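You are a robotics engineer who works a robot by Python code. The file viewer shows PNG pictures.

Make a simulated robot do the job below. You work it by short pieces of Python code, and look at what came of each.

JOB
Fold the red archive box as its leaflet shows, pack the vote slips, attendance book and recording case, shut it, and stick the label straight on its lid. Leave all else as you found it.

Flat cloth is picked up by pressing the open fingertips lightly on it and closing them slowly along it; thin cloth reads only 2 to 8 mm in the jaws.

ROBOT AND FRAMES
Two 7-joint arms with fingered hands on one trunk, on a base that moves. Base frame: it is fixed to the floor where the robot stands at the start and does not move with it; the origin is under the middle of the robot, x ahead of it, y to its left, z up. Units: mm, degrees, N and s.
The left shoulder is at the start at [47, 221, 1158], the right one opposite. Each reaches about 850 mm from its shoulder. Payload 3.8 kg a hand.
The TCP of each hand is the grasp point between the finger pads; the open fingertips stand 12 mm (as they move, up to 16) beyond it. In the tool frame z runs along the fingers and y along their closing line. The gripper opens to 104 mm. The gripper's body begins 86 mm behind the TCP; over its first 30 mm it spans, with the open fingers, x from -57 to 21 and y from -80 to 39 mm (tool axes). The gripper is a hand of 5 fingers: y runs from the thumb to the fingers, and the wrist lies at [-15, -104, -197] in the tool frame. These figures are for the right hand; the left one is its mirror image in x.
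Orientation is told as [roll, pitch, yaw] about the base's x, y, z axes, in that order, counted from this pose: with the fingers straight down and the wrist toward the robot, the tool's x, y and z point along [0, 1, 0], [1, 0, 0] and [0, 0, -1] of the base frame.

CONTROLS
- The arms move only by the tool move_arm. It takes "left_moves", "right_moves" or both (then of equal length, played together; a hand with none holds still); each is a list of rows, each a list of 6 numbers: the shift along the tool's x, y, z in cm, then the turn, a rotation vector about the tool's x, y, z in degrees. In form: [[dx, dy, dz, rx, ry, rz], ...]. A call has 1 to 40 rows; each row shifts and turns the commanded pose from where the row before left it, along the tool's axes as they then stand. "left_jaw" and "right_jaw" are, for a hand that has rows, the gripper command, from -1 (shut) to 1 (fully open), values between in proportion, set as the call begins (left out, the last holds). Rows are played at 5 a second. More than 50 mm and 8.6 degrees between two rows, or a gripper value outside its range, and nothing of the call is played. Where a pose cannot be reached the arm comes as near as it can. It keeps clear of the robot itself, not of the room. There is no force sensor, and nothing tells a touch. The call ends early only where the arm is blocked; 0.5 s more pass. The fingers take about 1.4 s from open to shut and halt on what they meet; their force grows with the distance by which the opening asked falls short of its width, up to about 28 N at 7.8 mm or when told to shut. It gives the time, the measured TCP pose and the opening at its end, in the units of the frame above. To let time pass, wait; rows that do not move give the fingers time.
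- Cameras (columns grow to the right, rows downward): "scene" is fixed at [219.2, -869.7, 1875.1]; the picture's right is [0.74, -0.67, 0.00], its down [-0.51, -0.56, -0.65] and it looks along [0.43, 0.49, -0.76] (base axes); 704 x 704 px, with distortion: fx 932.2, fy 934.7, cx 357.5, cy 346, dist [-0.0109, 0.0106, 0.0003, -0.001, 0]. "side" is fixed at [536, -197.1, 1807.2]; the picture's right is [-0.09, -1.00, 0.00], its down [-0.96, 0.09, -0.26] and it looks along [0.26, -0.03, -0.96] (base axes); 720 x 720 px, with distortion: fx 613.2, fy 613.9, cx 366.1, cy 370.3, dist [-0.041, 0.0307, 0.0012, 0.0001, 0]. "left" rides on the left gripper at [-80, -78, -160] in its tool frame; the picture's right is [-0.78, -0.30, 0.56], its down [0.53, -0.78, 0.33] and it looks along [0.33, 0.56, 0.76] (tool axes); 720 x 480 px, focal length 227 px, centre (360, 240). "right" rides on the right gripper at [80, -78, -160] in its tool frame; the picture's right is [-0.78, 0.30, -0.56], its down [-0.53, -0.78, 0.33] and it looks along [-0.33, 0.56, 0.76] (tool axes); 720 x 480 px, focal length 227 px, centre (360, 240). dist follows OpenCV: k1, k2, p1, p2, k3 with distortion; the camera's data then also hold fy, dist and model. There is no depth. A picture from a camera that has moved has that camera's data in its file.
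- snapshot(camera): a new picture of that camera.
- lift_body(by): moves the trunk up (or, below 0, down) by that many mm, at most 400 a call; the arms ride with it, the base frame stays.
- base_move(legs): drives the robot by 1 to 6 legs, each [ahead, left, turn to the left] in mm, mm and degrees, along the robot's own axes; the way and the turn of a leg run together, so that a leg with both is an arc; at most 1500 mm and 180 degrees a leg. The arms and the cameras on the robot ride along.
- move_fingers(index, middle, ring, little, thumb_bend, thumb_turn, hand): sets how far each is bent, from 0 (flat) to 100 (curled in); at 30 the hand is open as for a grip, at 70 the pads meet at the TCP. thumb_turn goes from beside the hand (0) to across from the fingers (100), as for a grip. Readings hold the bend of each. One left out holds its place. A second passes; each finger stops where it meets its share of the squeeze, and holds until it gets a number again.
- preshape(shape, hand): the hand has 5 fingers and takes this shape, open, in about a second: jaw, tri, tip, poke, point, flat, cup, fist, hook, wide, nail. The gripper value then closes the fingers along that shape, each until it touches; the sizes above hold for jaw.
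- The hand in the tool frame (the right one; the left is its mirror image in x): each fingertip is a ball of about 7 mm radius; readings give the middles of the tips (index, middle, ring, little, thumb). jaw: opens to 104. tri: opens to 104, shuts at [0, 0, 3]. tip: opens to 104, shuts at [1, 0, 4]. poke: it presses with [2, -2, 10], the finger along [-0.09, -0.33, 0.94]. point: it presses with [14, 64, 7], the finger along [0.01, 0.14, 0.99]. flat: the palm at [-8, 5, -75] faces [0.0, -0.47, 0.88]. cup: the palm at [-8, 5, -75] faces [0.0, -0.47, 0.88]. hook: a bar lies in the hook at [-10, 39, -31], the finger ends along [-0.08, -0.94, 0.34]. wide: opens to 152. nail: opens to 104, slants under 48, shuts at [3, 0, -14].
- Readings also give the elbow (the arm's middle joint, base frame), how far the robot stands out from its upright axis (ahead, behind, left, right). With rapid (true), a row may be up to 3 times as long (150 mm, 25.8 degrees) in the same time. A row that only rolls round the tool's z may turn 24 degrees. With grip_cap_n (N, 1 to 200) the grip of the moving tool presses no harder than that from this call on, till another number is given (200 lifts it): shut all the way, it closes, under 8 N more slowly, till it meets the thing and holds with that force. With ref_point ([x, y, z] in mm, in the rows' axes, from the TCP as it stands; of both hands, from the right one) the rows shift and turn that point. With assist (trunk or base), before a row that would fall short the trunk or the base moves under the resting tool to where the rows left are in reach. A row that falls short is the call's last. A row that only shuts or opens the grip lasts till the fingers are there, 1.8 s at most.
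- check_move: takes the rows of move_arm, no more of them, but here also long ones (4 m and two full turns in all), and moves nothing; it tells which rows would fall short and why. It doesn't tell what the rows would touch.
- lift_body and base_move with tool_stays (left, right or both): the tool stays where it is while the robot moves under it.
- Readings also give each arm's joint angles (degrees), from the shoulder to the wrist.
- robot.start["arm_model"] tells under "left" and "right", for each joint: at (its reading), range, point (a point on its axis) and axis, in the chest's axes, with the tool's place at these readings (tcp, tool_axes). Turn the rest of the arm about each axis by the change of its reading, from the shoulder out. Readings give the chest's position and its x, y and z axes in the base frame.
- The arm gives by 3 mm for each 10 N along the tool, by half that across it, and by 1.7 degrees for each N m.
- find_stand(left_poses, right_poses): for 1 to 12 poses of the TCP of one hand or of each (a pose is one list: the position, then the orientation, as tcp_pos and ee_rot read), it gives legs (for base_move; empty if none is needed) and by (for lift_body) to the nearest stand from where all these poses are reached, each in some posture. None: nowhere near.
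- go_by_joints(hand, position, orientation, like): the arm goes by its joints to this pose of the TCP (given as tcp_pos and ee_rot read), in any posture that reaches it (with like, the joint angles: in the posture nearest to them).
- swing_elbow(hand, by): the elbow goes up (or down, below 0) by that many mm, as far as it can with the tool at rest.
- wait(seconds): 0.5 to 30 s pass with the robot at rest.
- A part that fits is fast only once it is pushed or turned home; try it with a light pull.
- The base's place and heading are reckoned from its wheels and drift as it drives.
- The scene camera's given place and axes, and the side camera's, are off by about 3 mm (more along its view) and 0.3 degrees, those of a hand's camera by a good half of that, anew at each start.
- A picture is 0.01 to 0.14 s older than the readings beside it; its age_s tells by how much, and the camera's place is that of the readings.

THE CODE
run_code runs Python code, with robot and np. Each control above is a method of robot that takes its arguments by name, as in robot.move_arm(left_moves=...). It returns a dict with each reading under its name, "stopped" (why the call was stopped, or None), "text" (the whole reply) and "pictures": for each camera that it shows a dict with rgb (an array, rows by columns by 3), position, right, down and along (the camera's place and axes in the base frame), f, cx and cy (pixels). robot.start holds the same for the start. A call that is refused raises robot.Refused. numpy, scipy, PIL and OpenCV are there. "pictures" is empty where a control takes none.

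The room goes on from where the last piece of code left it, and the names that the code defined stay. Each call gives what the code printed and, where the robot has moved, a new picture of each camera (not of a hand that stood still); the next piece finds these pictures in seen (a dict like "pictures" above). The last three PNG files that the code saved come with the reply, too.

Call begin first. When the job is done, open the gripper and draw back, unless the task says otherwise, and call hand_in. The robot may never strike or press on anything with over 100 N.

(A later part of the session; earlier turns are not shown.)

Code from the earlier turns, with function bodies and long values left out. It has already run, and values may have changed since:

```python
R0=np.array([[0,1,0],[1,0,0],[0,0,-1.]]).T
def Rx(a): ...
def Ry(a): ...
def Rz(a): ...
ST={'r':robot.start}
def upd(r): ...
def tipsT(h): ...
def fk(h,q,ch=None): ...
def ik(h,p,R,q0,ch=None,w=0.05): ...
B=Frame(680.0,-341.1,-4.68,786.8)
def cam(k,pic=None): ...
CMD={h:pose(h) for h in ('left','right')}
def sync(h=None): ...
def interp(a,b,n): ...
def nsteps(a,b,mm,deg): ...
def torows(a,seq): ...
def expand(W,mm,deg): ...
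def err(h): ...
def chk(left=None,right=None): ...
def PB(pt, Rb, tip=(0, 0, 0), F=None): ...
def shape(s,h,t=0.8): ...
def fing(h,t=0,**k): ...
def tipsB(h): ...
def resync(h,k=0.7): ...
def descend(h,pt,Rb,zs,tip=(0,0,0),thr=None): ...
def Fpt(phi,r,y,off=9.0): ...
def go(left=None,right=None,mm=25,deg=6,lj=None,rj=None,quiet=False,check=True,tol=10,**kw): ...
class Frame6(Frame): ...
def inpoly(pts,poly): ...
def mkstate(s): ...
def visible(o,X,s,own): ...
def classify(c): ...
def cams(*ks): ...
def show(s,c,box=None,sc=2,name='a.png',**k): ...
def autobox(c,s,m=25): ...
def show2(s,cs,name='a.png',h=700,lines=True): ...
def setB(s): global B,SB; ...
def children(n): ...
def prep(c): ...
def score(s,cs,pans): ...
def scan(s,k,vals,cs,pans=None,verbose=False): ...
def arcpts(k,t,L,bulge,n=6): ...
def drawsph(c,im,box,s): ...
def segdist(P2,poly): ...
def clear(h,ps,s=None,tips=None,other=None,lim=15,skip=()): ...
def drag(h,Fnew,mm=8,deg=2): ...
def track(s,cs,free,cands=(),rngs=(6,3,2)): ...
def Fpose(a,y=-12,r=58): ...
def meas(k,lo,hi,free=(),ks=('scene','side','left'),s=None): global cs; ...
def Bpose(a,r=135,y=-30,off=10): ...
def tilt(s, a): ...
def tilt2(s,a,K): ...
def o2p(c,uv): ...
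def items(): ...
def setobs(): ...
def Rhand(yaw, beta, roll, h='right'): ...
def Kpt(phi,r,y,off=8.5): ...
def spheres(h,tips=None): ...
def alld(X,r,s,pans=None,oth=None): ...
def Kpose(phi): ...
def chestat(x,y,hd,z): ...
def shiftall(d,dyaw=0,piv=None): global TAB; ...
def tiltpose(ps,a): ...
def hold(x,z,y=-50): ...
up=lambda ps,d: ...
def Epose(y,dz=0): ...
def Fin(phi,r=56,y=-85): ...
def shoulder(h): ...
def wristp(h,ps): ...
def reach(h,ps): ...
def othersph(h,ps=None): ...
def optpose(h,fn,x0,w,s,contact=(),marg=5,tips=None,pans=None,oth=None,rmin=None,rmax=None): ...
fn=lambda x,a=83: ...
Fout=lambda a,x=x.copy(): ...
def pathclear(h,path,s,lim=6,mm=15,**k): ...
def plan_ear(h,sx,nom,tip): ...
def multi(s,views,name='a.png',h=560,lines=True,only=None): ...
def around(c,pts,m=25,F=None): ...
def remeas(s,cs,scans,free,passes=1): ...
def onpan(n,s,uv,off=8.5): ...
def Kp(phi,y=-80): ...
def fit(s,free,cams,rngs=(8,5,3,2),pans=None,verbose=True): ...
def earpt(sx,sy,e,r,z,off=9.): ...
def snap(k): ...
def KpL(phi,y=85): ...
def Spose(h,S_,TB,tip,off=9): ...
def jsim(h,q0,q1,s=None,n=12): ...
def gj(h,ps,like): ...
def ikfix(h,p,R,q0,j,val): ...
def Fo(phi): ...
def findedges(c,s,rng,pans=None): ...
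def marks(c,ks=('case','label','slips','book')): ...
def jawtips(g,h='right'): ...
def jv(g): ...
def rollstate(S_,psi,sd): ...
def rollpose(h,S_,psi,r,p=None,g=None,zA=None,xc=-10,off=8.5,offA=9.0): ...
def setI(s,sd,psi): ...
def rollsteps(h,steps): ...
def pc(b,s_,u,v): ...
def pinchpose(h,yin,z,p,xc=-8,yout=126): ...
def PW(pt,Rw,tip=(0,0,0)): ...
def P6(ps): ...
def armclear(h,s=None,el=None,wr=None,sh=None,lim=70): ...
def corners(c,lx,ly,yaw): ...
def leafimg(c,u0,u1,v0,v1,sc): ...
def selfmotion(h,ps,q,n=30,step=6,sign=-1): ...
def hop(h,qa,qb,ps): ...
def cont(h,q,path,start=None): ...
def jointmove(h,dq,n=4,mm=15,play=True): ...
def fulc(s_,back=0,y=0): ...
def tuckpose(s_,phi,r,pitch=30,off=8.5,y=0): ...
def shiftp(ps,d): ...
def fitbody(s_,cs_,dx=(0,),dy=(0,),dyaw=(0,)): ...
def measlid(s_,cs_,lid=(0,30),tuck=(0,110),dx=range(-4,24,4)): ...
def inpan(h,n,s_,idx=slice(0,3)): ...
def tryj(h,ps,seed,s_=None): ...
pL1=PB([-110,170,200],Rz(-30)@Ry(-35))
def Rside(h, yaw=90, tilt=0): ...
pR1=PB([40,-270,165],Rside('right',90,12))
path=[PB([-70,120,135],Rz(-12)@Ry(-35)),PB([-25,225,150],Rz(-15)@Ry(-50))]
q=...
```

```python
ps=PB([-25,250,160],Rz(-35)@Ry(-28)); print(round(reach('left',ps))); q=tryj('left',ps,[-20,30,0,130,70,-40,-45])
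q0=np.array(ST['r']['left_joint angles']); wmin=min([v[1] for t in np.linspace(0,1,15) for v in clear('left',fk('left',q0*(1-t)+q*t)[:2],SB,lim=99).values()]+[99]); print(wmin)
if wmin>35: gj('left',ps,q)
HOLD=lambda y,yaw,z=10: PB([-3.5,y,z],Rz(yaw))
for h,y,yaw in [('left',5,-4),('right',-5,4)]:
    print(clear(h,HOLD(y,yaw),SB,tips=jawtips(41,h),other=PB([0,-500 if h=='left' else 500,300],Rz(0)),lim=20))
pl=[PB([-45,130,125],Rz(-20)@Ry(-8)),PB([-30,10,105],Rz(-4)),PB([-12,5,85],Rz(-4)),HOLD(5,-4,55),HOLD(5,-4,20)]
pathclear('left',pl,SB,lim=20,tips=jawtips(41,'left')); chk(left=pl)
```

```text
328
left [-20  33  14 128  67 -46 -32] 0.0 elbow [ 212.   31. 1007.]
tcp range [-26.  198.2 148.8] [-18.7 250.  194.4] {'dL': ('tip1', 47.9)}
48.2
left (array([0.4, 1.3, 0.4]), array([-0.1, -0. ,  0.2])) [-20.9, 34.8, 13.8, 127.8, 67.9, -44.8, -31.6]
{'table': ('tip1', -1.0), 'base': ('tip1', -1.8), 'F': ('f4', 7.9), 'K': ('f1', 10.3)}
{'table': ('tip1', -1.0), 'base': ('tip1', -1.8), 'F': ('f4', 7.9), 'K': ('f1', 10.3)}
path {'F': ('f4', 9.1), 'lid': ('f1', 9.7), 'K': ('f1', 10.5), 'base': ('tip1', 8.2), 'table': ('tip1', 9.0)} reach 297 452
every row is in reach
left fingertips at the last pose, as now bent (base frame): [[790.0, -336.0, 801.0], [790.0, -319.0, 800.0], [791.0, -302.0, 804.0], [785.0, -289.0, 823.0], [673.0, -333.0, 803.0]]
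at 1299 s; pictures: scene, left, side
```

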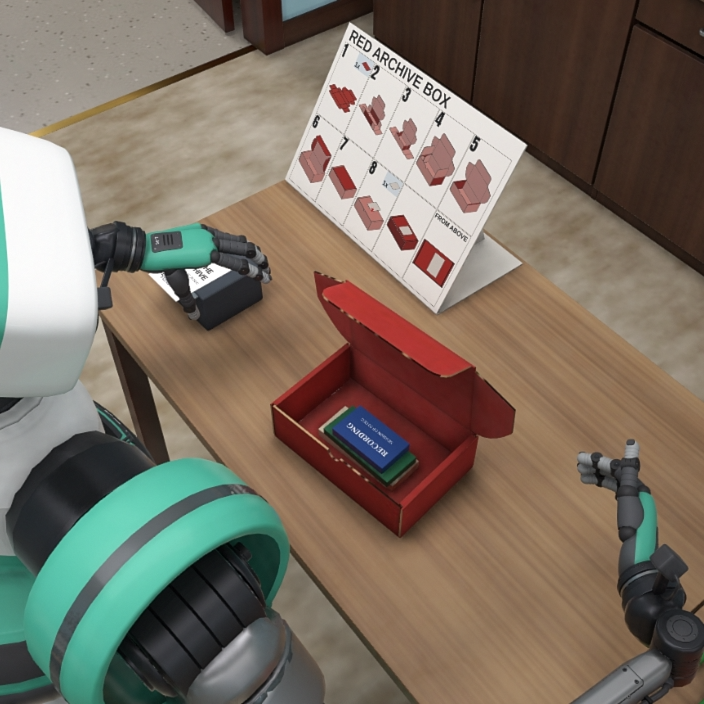

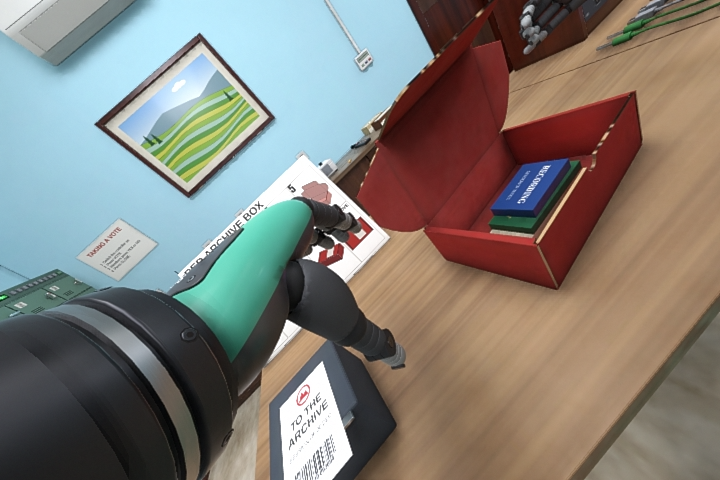

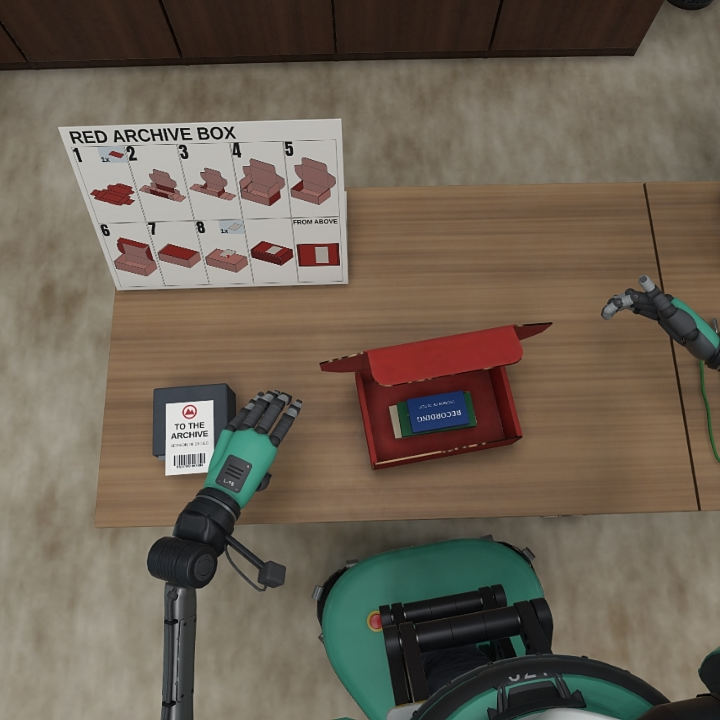

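```python
pl=[PB([-45,130,125],Rz(-20)@Ry(-8)),PB([-30,10,105],Rz(-2)),PB([-12,5,85],Rz(-2)),HOLD(5,-2,58)]
go(left=CMD['left'],lj=jv(42),quiet=True) if False else None
r=upd(robot.move_arm(left_moves=[[0]*6]*2,left_jaw=jv(42))); upd(robot.wait(seconds=0.5))
go(left=pl,mm=15); print(tipsB('left'))
go(left=HOLD(5,-2,22),mm=8)
descend('left',(-3.5,5),Rz(-2),[13,8,4])
fing('right',0.8,index=33,middle=33,ring=33,little=15); HK_R=np.array(tipsT('right')); print(HK_R)
def flappose(h,s_,delta,r,off=8.5,sc=82,yaw=90,tilt=12,M=None):
    n='dR' if h=='right' else 'dL'; sy=-1 if h=='right' else 1
    P=onpan(n,dict(s_,**{n:delta}),(147+sc,sy*(107.5+r)),off); return PB(P,Rside(h,yaw,tilt),M)
MR=HK_R[:3].mean(0)
FS=[(0,54,90),(15,53,90),(30,51,90),(45,48,88),(60,45,85),(72,43,82),(84,42,80)]
for d,r_,yw in FS:
    ps=flappose('right',SB,d,r_,yaw=yw,M=MR); print(d,B.l(ps[0]),round(reach('right',ps)),clear('right',ps,dict(SB,dR=d),tips=HK_R,lim=30))
```

```text
left tcp(box) [-3.8  5.7 57. ] err [-0.3  0.7 -1. ] [ 0.   0.  -0.1] q [ 24  12 -51 103  -4 -83  52]
[[ 37.4  -1.8  53.2]
 [ 38.7  14.6  53. ]
 [ 39.3  31.5  57.3]
 [ 39.5  46.8  69.9]
 [-45.9   6.1  53.9]]
left tcp(box) [-3.3  4.4 22.6] err [ 0.2 -0.6  0.6] [-0.  -0.1 -0.1] q [ 24  13 -53  98  -6 -78  54]
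13 [ 0.4 -0.5  2. ] [11.3 11.1 15.3 27.9 11.8]
8 [ 0.1 -0.4  1.1] [ 5.5  5.2  9.5 22.1  5.9]
4 [1.  0.1 6.3] [ 6.8  6.1 10.8 23.4  6.9]
[[  5.5  53.3   4.6]
 [-10.8  55.1   4.1]
 [-28.5  56.   -1. ]
 [-50.8  65.6 -24.5]
 [ 39.8  57.3 -46.6]]
0 [  22.8 -161.7  166.5] 466 {'dR': ('tip0', 0.5)}
15 [   8.9 -161.1  165.3] 456 {'dR': ('tip0', -0.9)}
30 [  -3.7 -156.1  164.3] 446 {'dR': ('tip0', -2.2)}
45 [ -13.5 -145.7  163.5] 430 {'dR': ('tip0', -3.2)}
60 [ -20.1 -132.8  163. ] 412 {'dR': ('tip0', -4.0)}
72 [ -23.3 -121.4  162.7] 398 {'dR': ('tip0', -4.5)}
84 [ -25.6 -111.   162.5] 389 {'dR': ('tip0', -4.8)}
at 1311 s; pictures: scene, right, left, side
```

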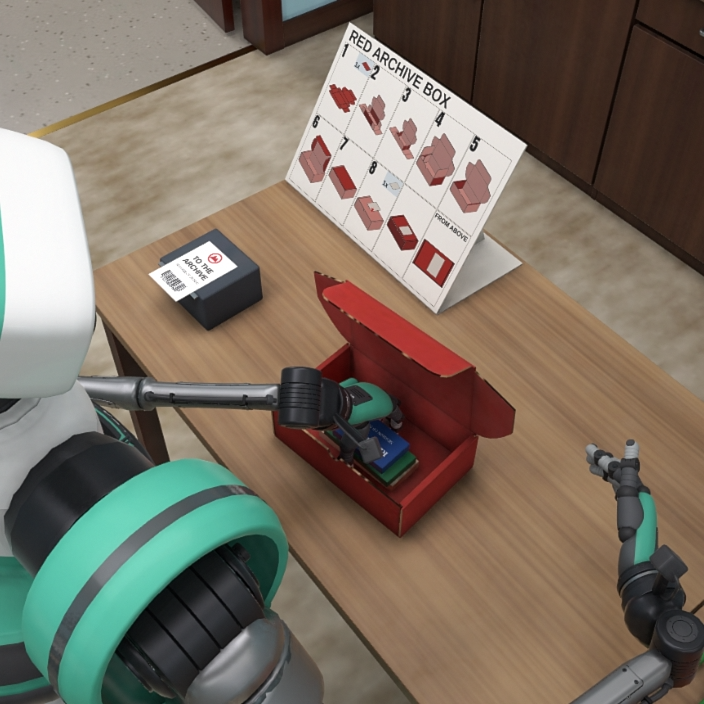

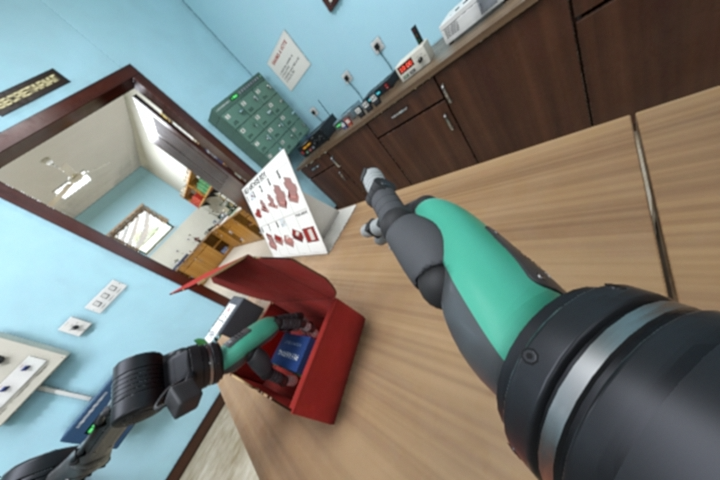

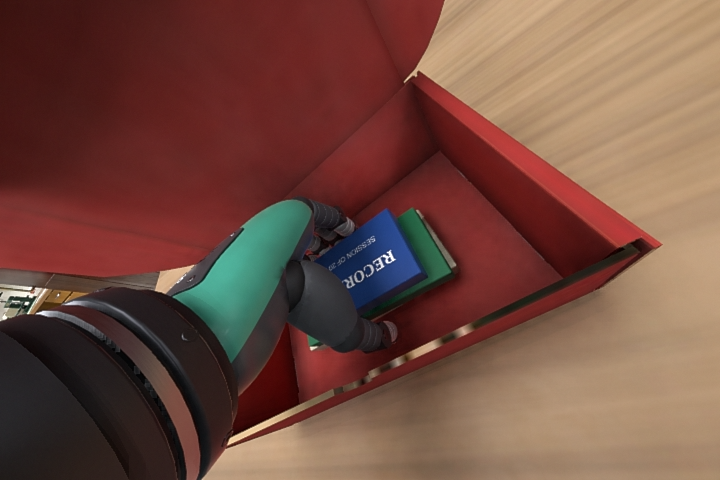

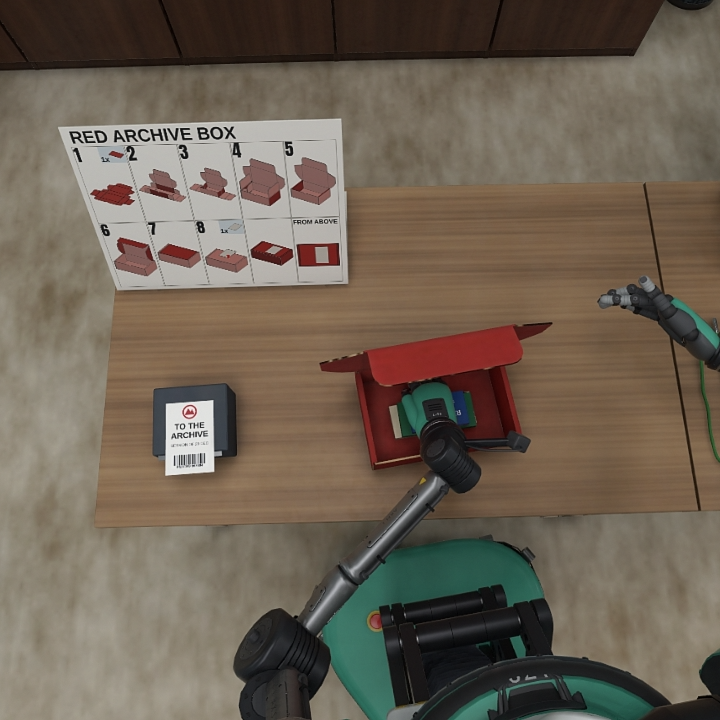

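```python
kw=dict(sc=76,tilt=3,M=MR)
P0=flappose('right',SB,0,54,off=22,**kw)
pr=[shiftp(P0,[0,-45,0]),P0]; w=pathclear('right',pr,SB,lim=30)
go(right=pr,mm=12)
go(right=[flappose('right',SB,d,r_,yaw=yw,**kw) for d,r_,yw in FS[:4]],mm=5,deg=3)
cs=cams('scene','side','left','right')
def measflap(s_,cs_,n,rng,lid=(0,35)):
    s_=fitbody(s_,cs_,dx=(-4,0,4),dy=(-4,0,4),dyaw=(-3,0,3))
    s_=scan(s_,'lid',np.arange(*lid,1.),cs_,pans=['lid','tuck']); s_=scan(s_,n,np.arange(*rng,1.5),cs_,verbose=True)
    return fit(s_,['x','y','yaw','K','lid','tuck',n],cs_,rngs=(3,2))
s=measflap(SB,cs,'dR',(0,70)); print(inpan('right','dR',s),err('left'),err('right'))
show2(s,cs[:2])
```

```text
path {'dR': ('tip2', 14.0)} reach 499 524
right tcp(box) [  37.6 -164.3  160.5] err [ 0.9 -0.8 -0.9] [ 0.1 -0.1  0.3] q [  6  26   1  84 115 -58  -3]
right tcp(box) [ -10.8 -149.6  158.1] err [ 2.2 -2.1  0.7] [ 0.2 -0.2 -0.3] q [ -7  25   5  97 114 -52  -3]
dR [(28, 49), (27, 44), (25, 43), (30, 40), (24, 37)]
{'x': 735.6, 'y': -335.0, 'yaw': 5.4, 'K': 91.3, 'lid': 13.3, 'tuck': 63.4, 'dR': 25.6} med 0.61 n 633
[[ 242.8 -147.2  -11.7]
 [ 227.2 -148.6  -10.5]
 [ 209.6 -156.5   -9.4]] (array([ 1.7, -0.9,  6.7]), array([-0.4, -0.1, -0.2])) (array([ 2.2, -2.1,  0.7]), array([ 0.2, -0.2, -0.3]))
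at 1317 s; pictures: scene, right, left, side, a.png
```

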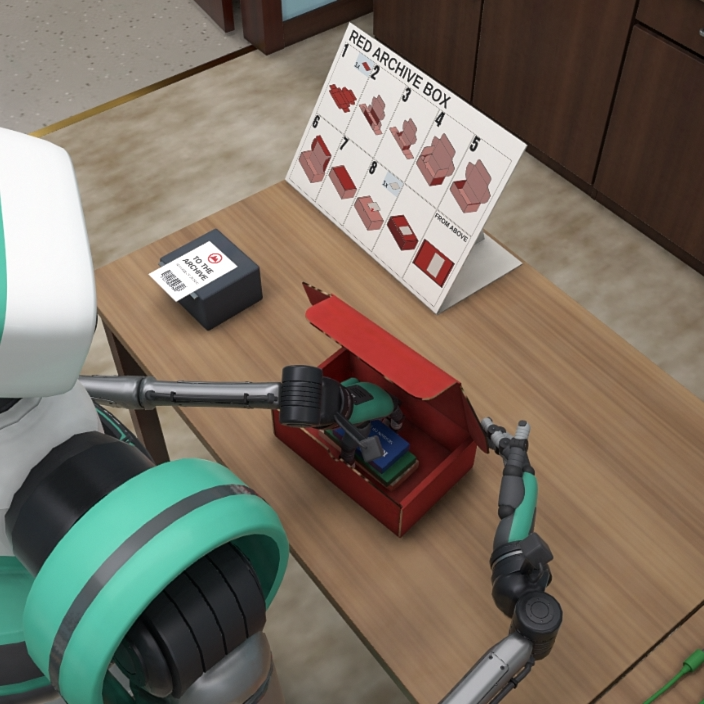

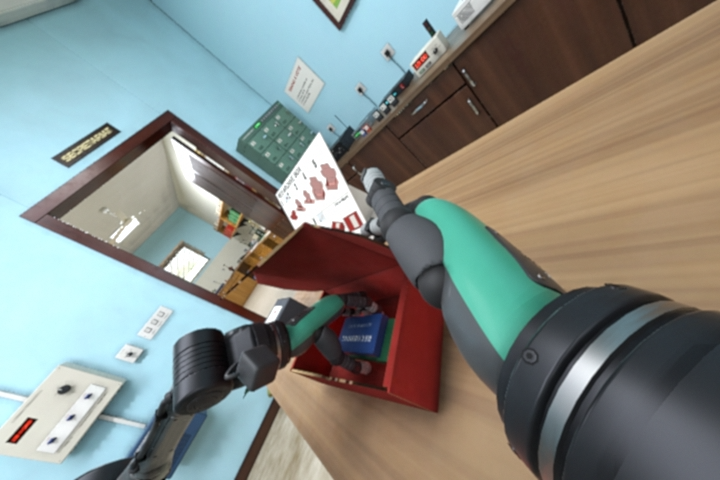

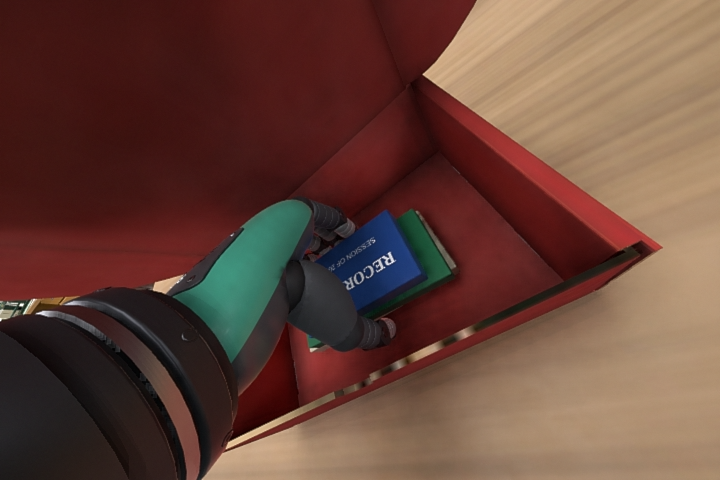

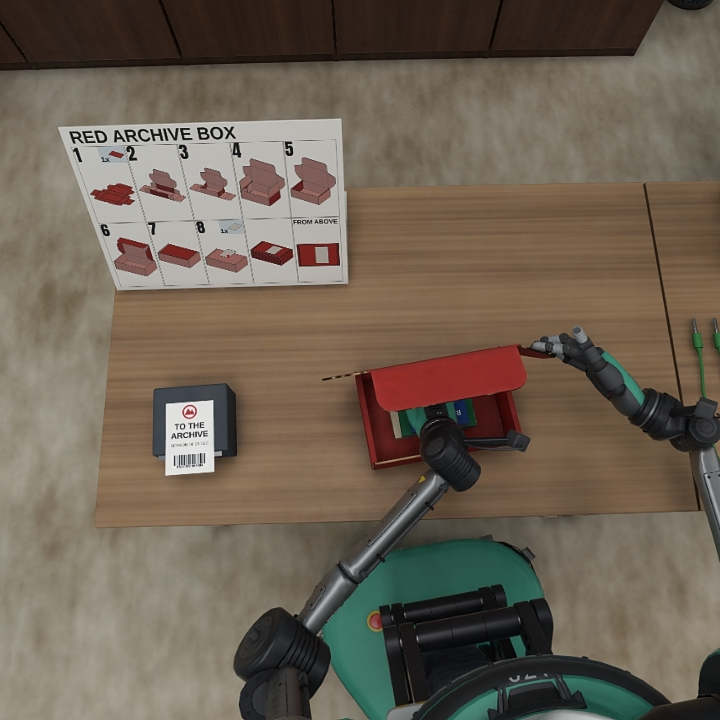

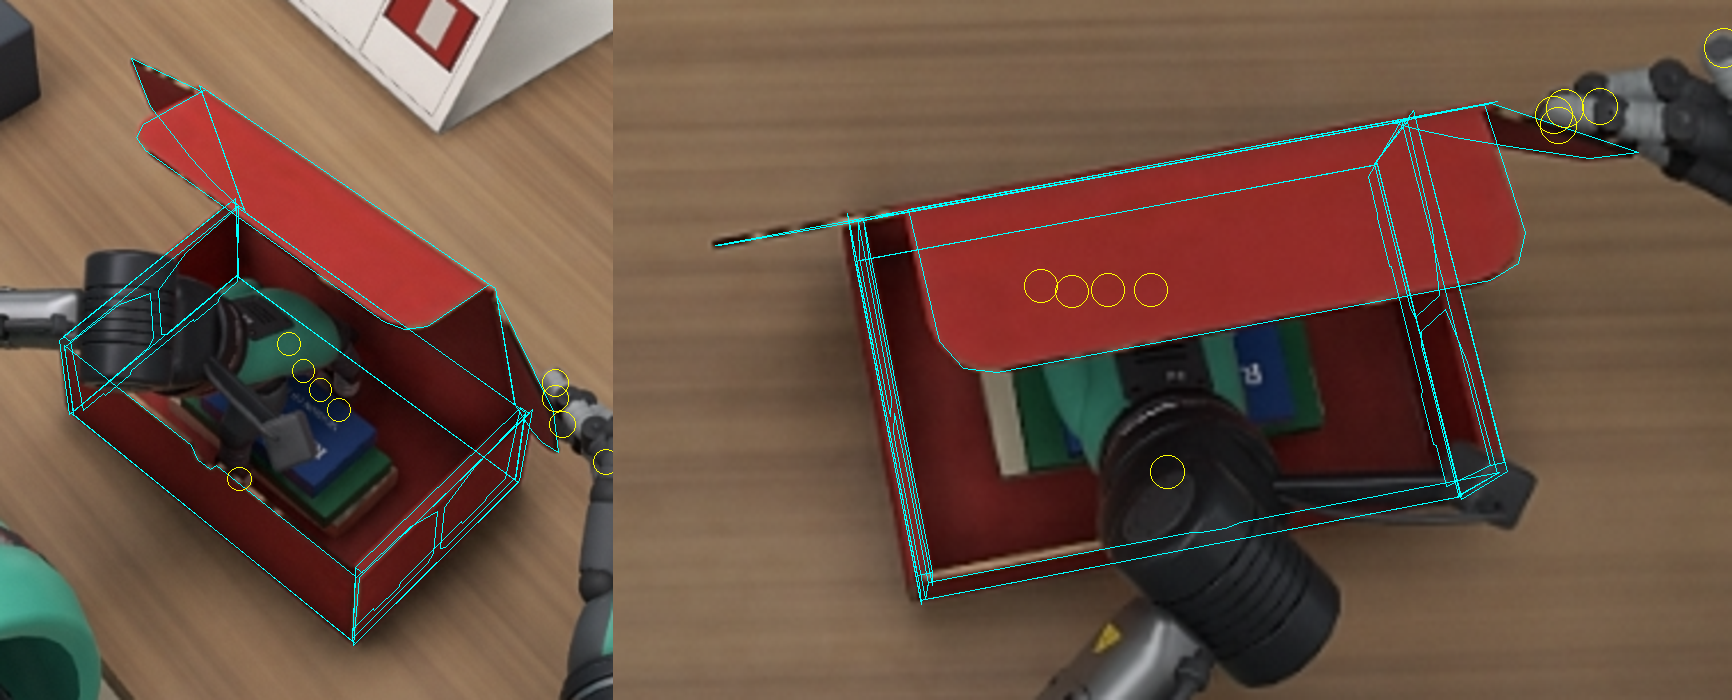

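```python
setB(s)
seq=[(45,44,88,12),(58,43,86,10.5),(72,42,84,9),(88,42,82,8)]
go(right=[flappose('right',dict(SB,lid=l),d,r_,yaw=yw,**kw) for d,r_,yw,l in seq],mm=5,deg=3)
cs=cams('scene','side','left','right')
s=measflap(SB,cs,'dR',(50,105),lid=(0,25)); print(inpan('right','dR',s),err('left'),err('right'))
show2(s,cs[:2])
```

```text
right tcp(box) [ -34.8 -113.3  149.5] err [ 0.4 -1.6 -2.6] [-0.1 -0.2 -0.4] q [-16  21   2 107 110 -42  -3]
dR [(84, 23), (83, 21), (86, 20), (81, 19), (87, 18)]
{'x': 735.6, 'y': -334.5, 'yaw': 5.0, 'K': 91.6, 'lid': 10.3, 'tuck': 63.2, 'dR': 85.7} med 0.66 n 704
[[ 239.1 -143.7   -6.6]
 [ 222.1 -148.1   -7.9]
 [ 205.4 -148.8  -13.8]] (array([ 1.8, -0.9,  6.5]), array([-0.4, -0.2, -0.2])) (array([ 0.4, -1.6, -2.6]), array([-0.1, -0.2, -0.4]))
at 1320 s; pictures: scene, right, side, a.png
```

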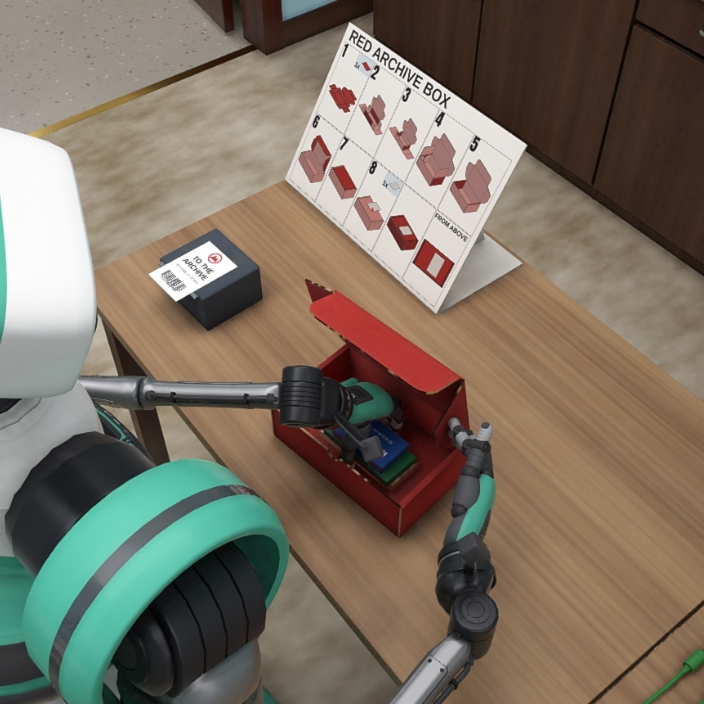

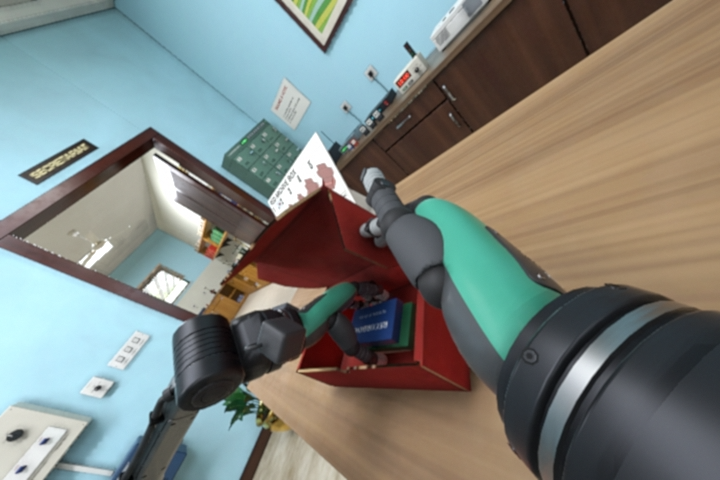

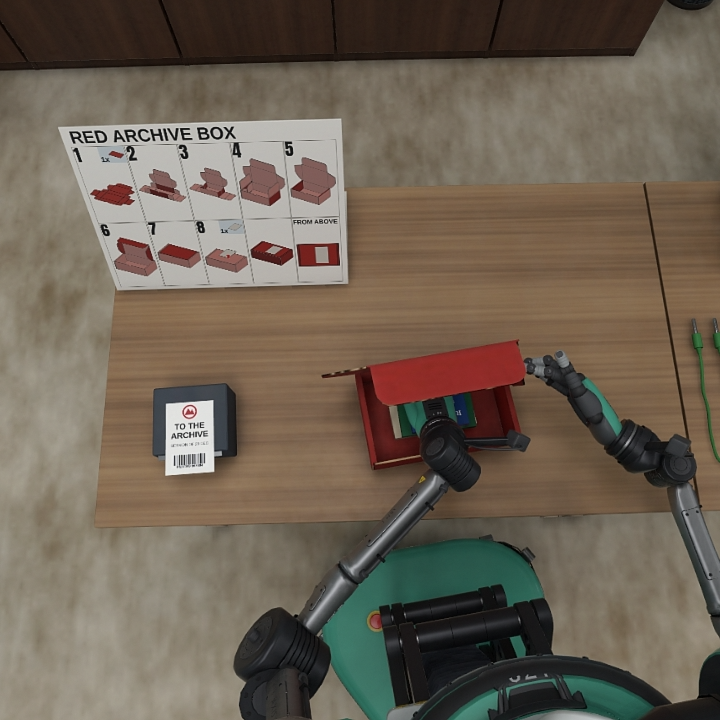

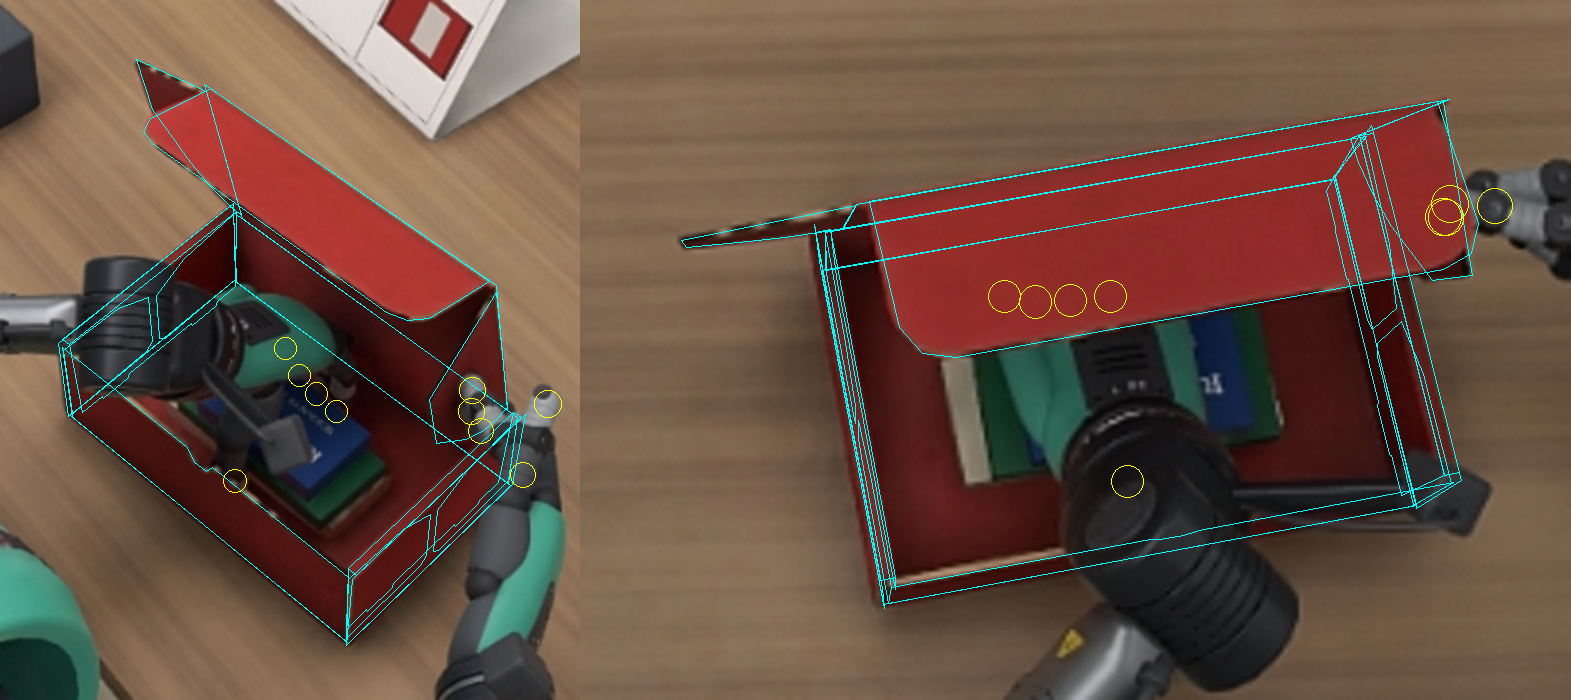

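```python
go(right=[flappose('right',dict(SB,lid=8),d,r_,yaw=84,off=o,**kw) for d,r_,o in [(72,42,8.5),(56,44,9),(44,46,14)]]+[PB([-30,-230,165],Rside('right',80,10))],mm=8)
go(left=HOLD(5,-2,20),mm=6)
cs=cams('scene','side','left','right')
s=measflap(s,cs,'dR',(30,80),lid=(0,25)); setB(s)
pl=[HOLD(5,-2,52),PB([-18,5,82],Rz(-2)),PB([-40,10,105],Rz(-2)),PB([-50,130,128],Rz(-25)@Ry(-8)),PB([-45,240,170],Rz(-50)@Ry(-25))]
w=pathclear('left',pl,SB,lim=20); chk(left=pl)
pr=[PB([-50,-200,150],Rz(45)@Ry(-25)),PB([-60,-100,128],Rz(20)@Ry(-8)),PB([-40,-10,105],Rz(2)),PB([-18,-5,82],Rz(2)),HOLD(-5,2,52)]
w=pathclear('right',pr,SB,lim=20,tips=jawtips(42),other=pl[-1]); 
pL1=PB([30,265,170],Rside('left',85,15)); print(clear('left',pL1,SB,tips=HK_R*[-1,1,1],lim=60),reach('left',pL1))
```

```text
right tcp(box) [ -28.9 -230.8  164.5] err [ 1.1 -0.8 -0.5] [-0.1  0.1 -0.1] q [-17  30  15 103 113 -50   0]
left tcp(box) [-2.2  4.8 19.4] err [ 1.3 -0.2 -0.6] [-0.1  0.  -0.2] q [ 23  13 -53  98  -6 -77  54]
dR [(52, 52), (55, 50), (54, 50), (51, 48), (57, 46)]
{'x': 735.7, 'y': -334.6, 'yaw': 5.1, 'K': 91.2, 'lid': 6.6, 'tuck': 62.7, 'dR': 52.8} med 0.5 n 814
path {'table': ('tip1', 19.6), 'base': ('tip1', 18.8), 'F': ('tip4', 7.5), 'K': ('f1', 7.7), 'lid': ('f1', 5.8)} reach 298 447
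every row is in reach
left fingertips at the last pose, as now bent (base frame): [[693.0, -132.0, 969.0], [705.0, -120.0, 969.0], [716.0, -108.0, 973.0], [723.0, -94.0, 985.0], [643.0, -73.0, 934.0]]
path {'dR': ('f2', -1.3), 'F': ('tip4', 8.4), 'lid': ('f1', 5.9), 'K': ('f1', 7.8)} reach 291 429
{'disp': ('f3', 53.2), 'label': ('f3', 55.1)} 461.8449685694043
at 1325 s; pictures: scene, right, left, side
```

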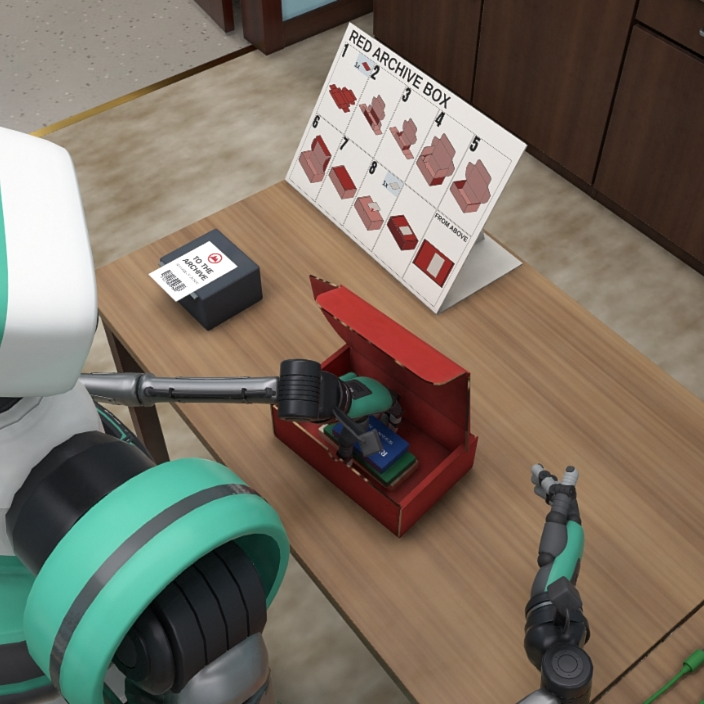

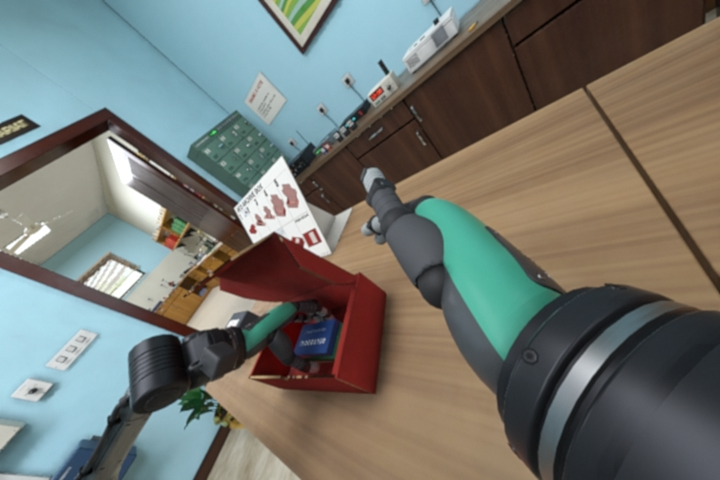

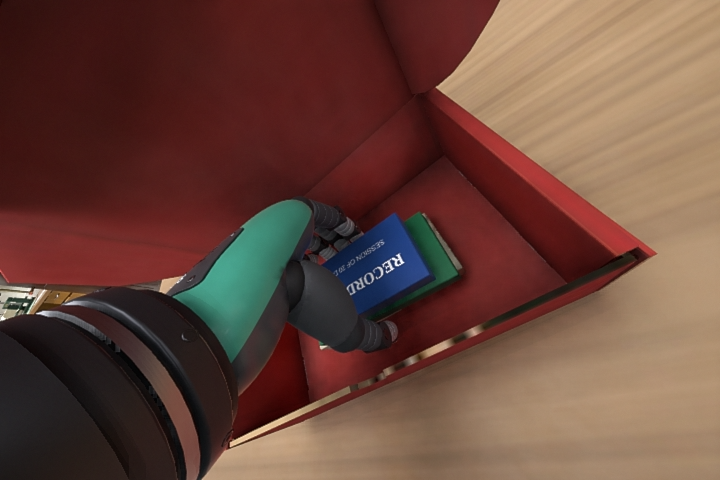

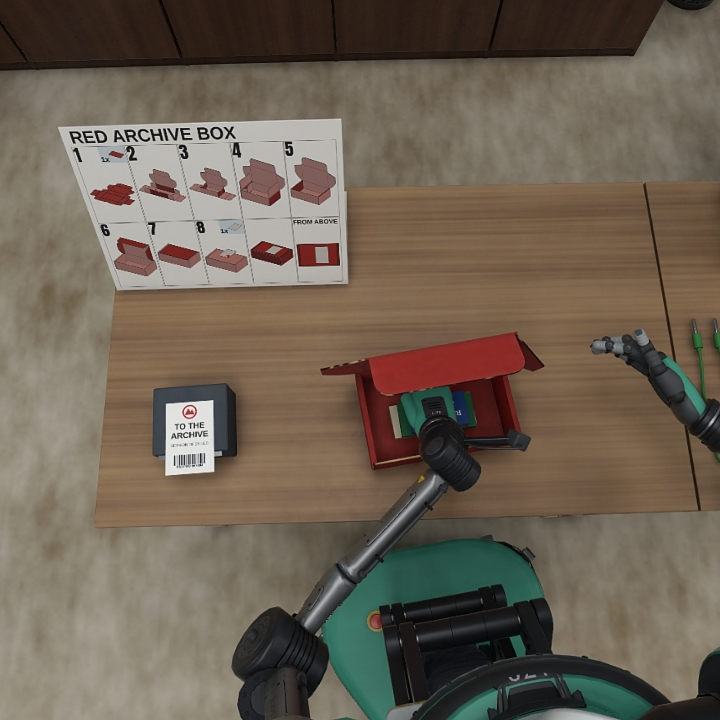

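```python
go(left=pl,mm=12)
shape('flat','left',0.5); fing('left',0.8,index=33,middle=33,ring=33,little=15); HK_L=np.array(tipsT('left')); print(HK_L)
pathclear('left',[pL1],SB,lim=40); go(left=pL1)
pr0=[PB([-55,-225,150],Rz(65)@Ry(-20))]; pathclear('right',pr0,SB,lim=40); go(right=pr0)
shape('jaw','right',0.5); r=upd(robot.move_arm(right_moves=[[0]*6]*2,right_jaw=jv(42))); upd(robot.wait(seconds=0.6))
pr=[PB([-62,-100,122],Rz(48)@Ry(-3)),PB([-45,-15,106],Rz(12)),PB([-20,-5,84],Rz(0)),HOLD(-5,-1,52)]
w=pathclear('right',pr,SB,lim=25); chk(right=pr)
```

```text
left tcp(box) [-43.9 238.8 172.1] err [ 1.1 -1.2  2.1] [ 0.   0.1 -0.1] q [-31  74  13 124 109 -25 -49]
[[ -5.7  55.3   3.6]
 [ 11.5  62.3   5. ]
 [ 27.9  56.   -0.7]
 [ 51.3  66.6 -27.4]
 [-41.1  57.3 -47.1]]
path {} reach 355 462
left tcp(box) [ 30.4 265.4 170.3] err [0.4 0.4 0.3] [-0.1  0.2 -0.1] q [ -3  56 -10  95 140 -36 -12]
path {'dR': ('f1', 35.0)} reach 398 443
right tcp(box) [ -55.5 -224.6  149.5] err [-0.5  0.4 -0.5] [ 0.1  0.2 -0. ] q [ -6  46   9 112  96 -70 -60]
path {'dR': ('f3', 0.4), 'F': ('tip4', 7.7), 'lid': ('f1', 6.4), 'K': ('f1', 8.3)} reach 329 421
every row is in reach
right fingertips at the last pose, as now bent (base frame): [[774.0, -331.0, 832.0], [776.0, -348.0, 832.0], [778.0, -364.0, 836.0], [780.0, -378.0, 849.0], [690.0, -343.0, 833.0]]
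at 1348 s; pictures: scene, right, left, side
```

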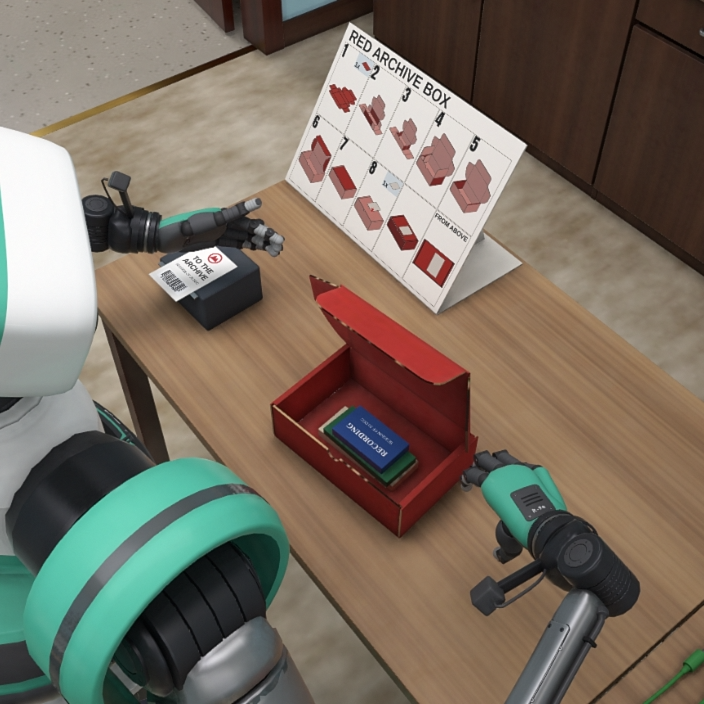

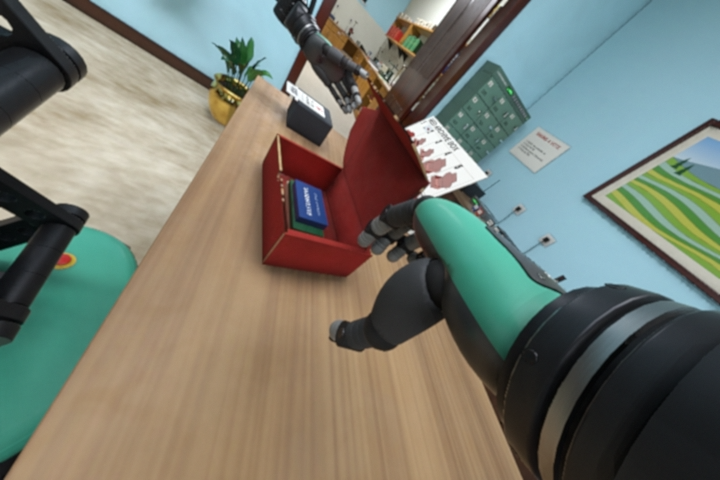

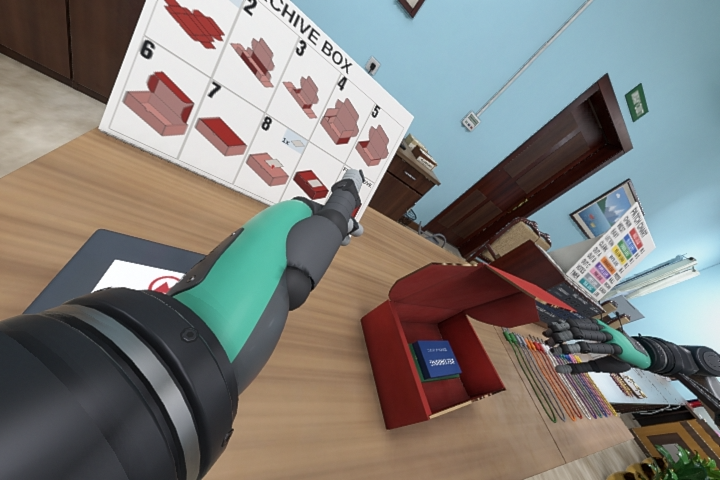

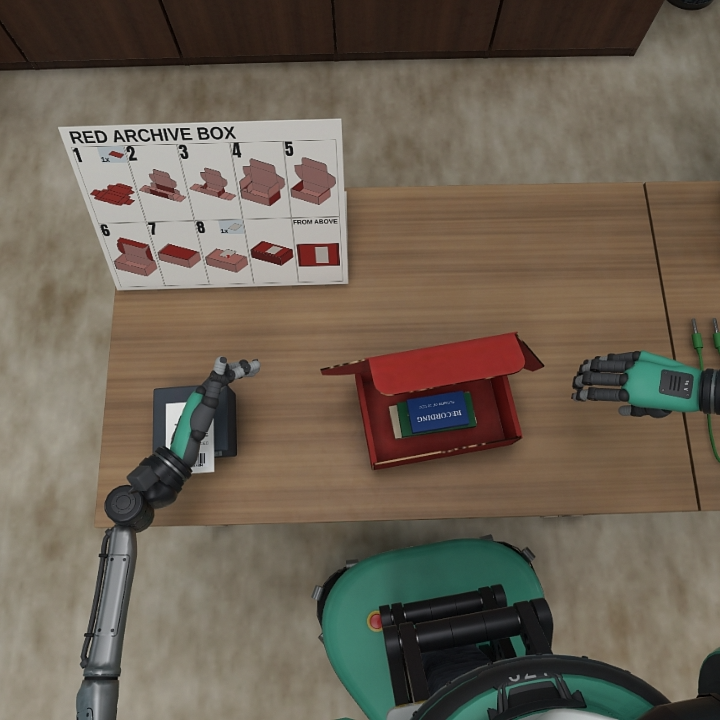

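```python
pr=[PB([-88,-190,135],Rz(62)@Ry(-8)),PB([-88,-100,120],Rz(48)),PB([-50,-10,106],Rz(12)),PB([-20,-5,84],Rz(0)),HOLD(-5,-1,52)]
w=pathclear('right',pr,SB,lim=25)
assert w.get('dR',('',99))[1]>12
go(right=pr,mm=14); print(tipsB('right'))
go(right=HOLD(-5,-1,22),mm=8)
descend('right',(-3.5,-5),Rz(-1),[13,8,4])
fing('left',0.6,index=33,middle=34,ring=33); HK_L=np.array(tipsT('left')); print(HK_L); ML2=HK_L[:3].mean(0)
kwL=dict(sc=78,tilt=6,M=ML2)
for d,r_,yw in FS:
    ps=flappose('left',SB,d,r_,yaw=yw,**kwL); print(d,B.l(ps[0]),round(reach('left',ps)),clear('left',ps,dict(SB,dL=d),tips=HK_L,lim=45))
```

```text
path {'F': ('tip4', 7.7), 'lid': ('f1', 6.4), 'K': ('f1', 8.3)} reach 314 421
right tcp(box) [-5.  -4.8 51.1] err [-1.5  0.2 -0.9] [0.  0.  0.3] q [ 18  13 -44 106  -6 -81  46]
[[ 37.    1.2  47. ]
 [ 37.5 -15.8  46.8]
 [ 38.1 -33.4  50.5]
 [ 38.5 -47.6  63.9]
 [-48.5  -3.6  48.5]]
right tcp(box) [-2.2 -4.9 20.5] err [ 1.3  0.1 -1.5] [0.  0.  0.3] q [ 16  13 -44 102  -8 -76  47]
13 [ 1.2 -0.8 -1.9] [ 7.   6.8 10.5 23.9  8.5]
8 [ 0.9 -0.3  2.4] [ 6.5  7.2  9.9 23.3  7.6]
4 [ 0.9 -0.1  6.4] [ 6.6  6.4 10.1 23.5  8.1]
[[ -6.1  55.5   3.9]
 [ 10.6  54.5   3.5]
 [ 27.9  56.   -0.7]
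 [ 51.3  66.6 -27.4]
 [-41.1  57.3 -47.1]]
0 [ 15.4 162.6 161.9] 456 {'lid': ('tip0', 43.9), 'dL': ('tip2', -0.9)}
15 [  1.6 162.  160. ] 447 {'lid': ('tip0', 42.3), 'dL': ('tip1', -0.4)}
30 [-10.9 157.  158.3] 438 {'lid': ('tip0', 39.9), 'dL': ('tip1', -0.6)}
45 [-20.7 146.6 156.9] 424 {'lid': ('tip0', 36.7), 'dL': ('tip1', -0.8)}
60 [-27.3 133.6 156. ] 409 {'lid': ('tip0', 33.7), 'dL': ('tip0', -0.9)}
72 [-30.5 122.3 155.5] 398 {'lid': ('tip0', 31.9), 'dL': ('tip0', -1.6)}
84 [-32.8 111.8 155.2] 391 {'lid': ('tip0', 31.2), 'dL': ('tip0', -2.3), 'SL': ('tip3', 41.2), 'rL': ('tip3', 41.2)}
at 1359 s; pictures: scene, right, side
```

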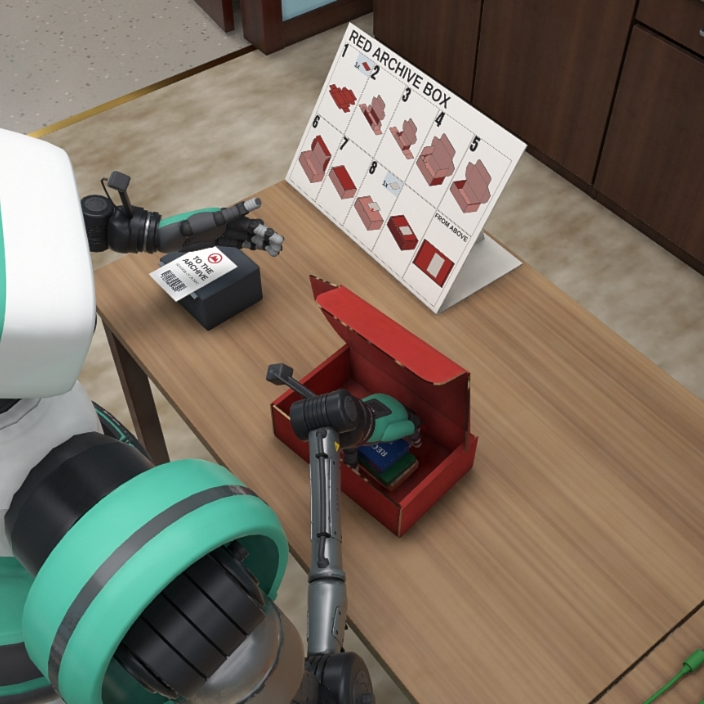

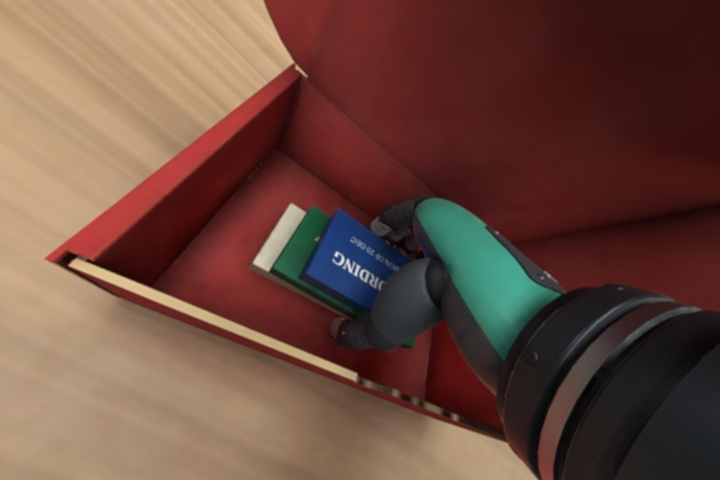

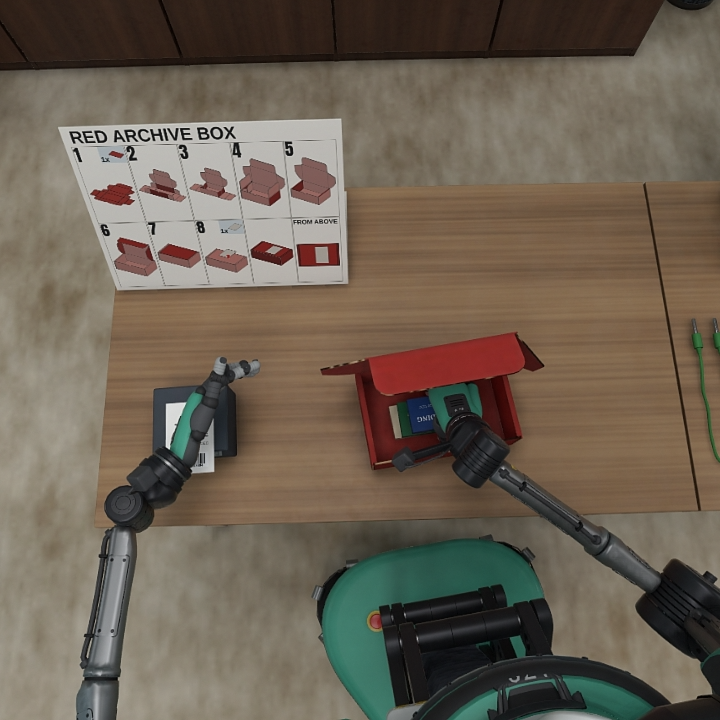

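```python
P0=flappose('left',SB,0,54,off=22,**kwL)
pl=[shiftp(P0,[0,45,3]),P0]; w=pathclear('left',pl,SB,lim=45)
go(left=pl,mm=12); print(armclear('left'))
go(left=[flappose('left',dict(SB,lid=l),d,r_,yaw=yw,**kwL) for d,r_,yw,l in [(0,54,90,6.6),(14,53,90,8),(26,50,90,9),(38,46,88,10)]],mm=5,deg=3)
cs=cams('scene','side','left','right')
s=measflap(SB,cs,'dL',(0,70)); print(inpan('left','dL',s),err('left'),err('right'))
show2(s,cs[:2])
```

```text
path {'dL': ('tip2', 12.6)} reach 465 476
left tcp(box) [ 28.5 159.9 164.2] err [-0.3 -2.7  0.5] [-0.2 -0.1  0. ] q [  5  45 -20  95 137 -34 -12]
(array([ 314.,   75., 1024.]), {'label': ('fore', 69)})
left tcp(box) [-17.5 147.7 155.6] err [ 1.2 -0.5 -0.2] [-0.1 -0.   0.3] q [ -8  45 -15 105 137 -29 -15]
dL [(34, 41), (36, 39), (37, 37), (39, 35), (33, 32)]
{'x': 737.4, 'y': -333.4, 'yaw': 5.1, 'K': 90.6, 'lid': 14.5, 'tuck': 62.3, 'dL': 38.8} med 0.42 n 699
[[242.5 144.5 -12.8]
 [226.  150.3  -9.6]
 [212.  155.1  -9.8]] (array([ 1.2, -0.5, -0.2]), array([-0.1, -0. ,  0.3])) (array([1.1, 1.8, 5.1]), array([ 0.1, -0.2,  0.3]))
at 1365 s; pictures: scene, left, side, a.png
```

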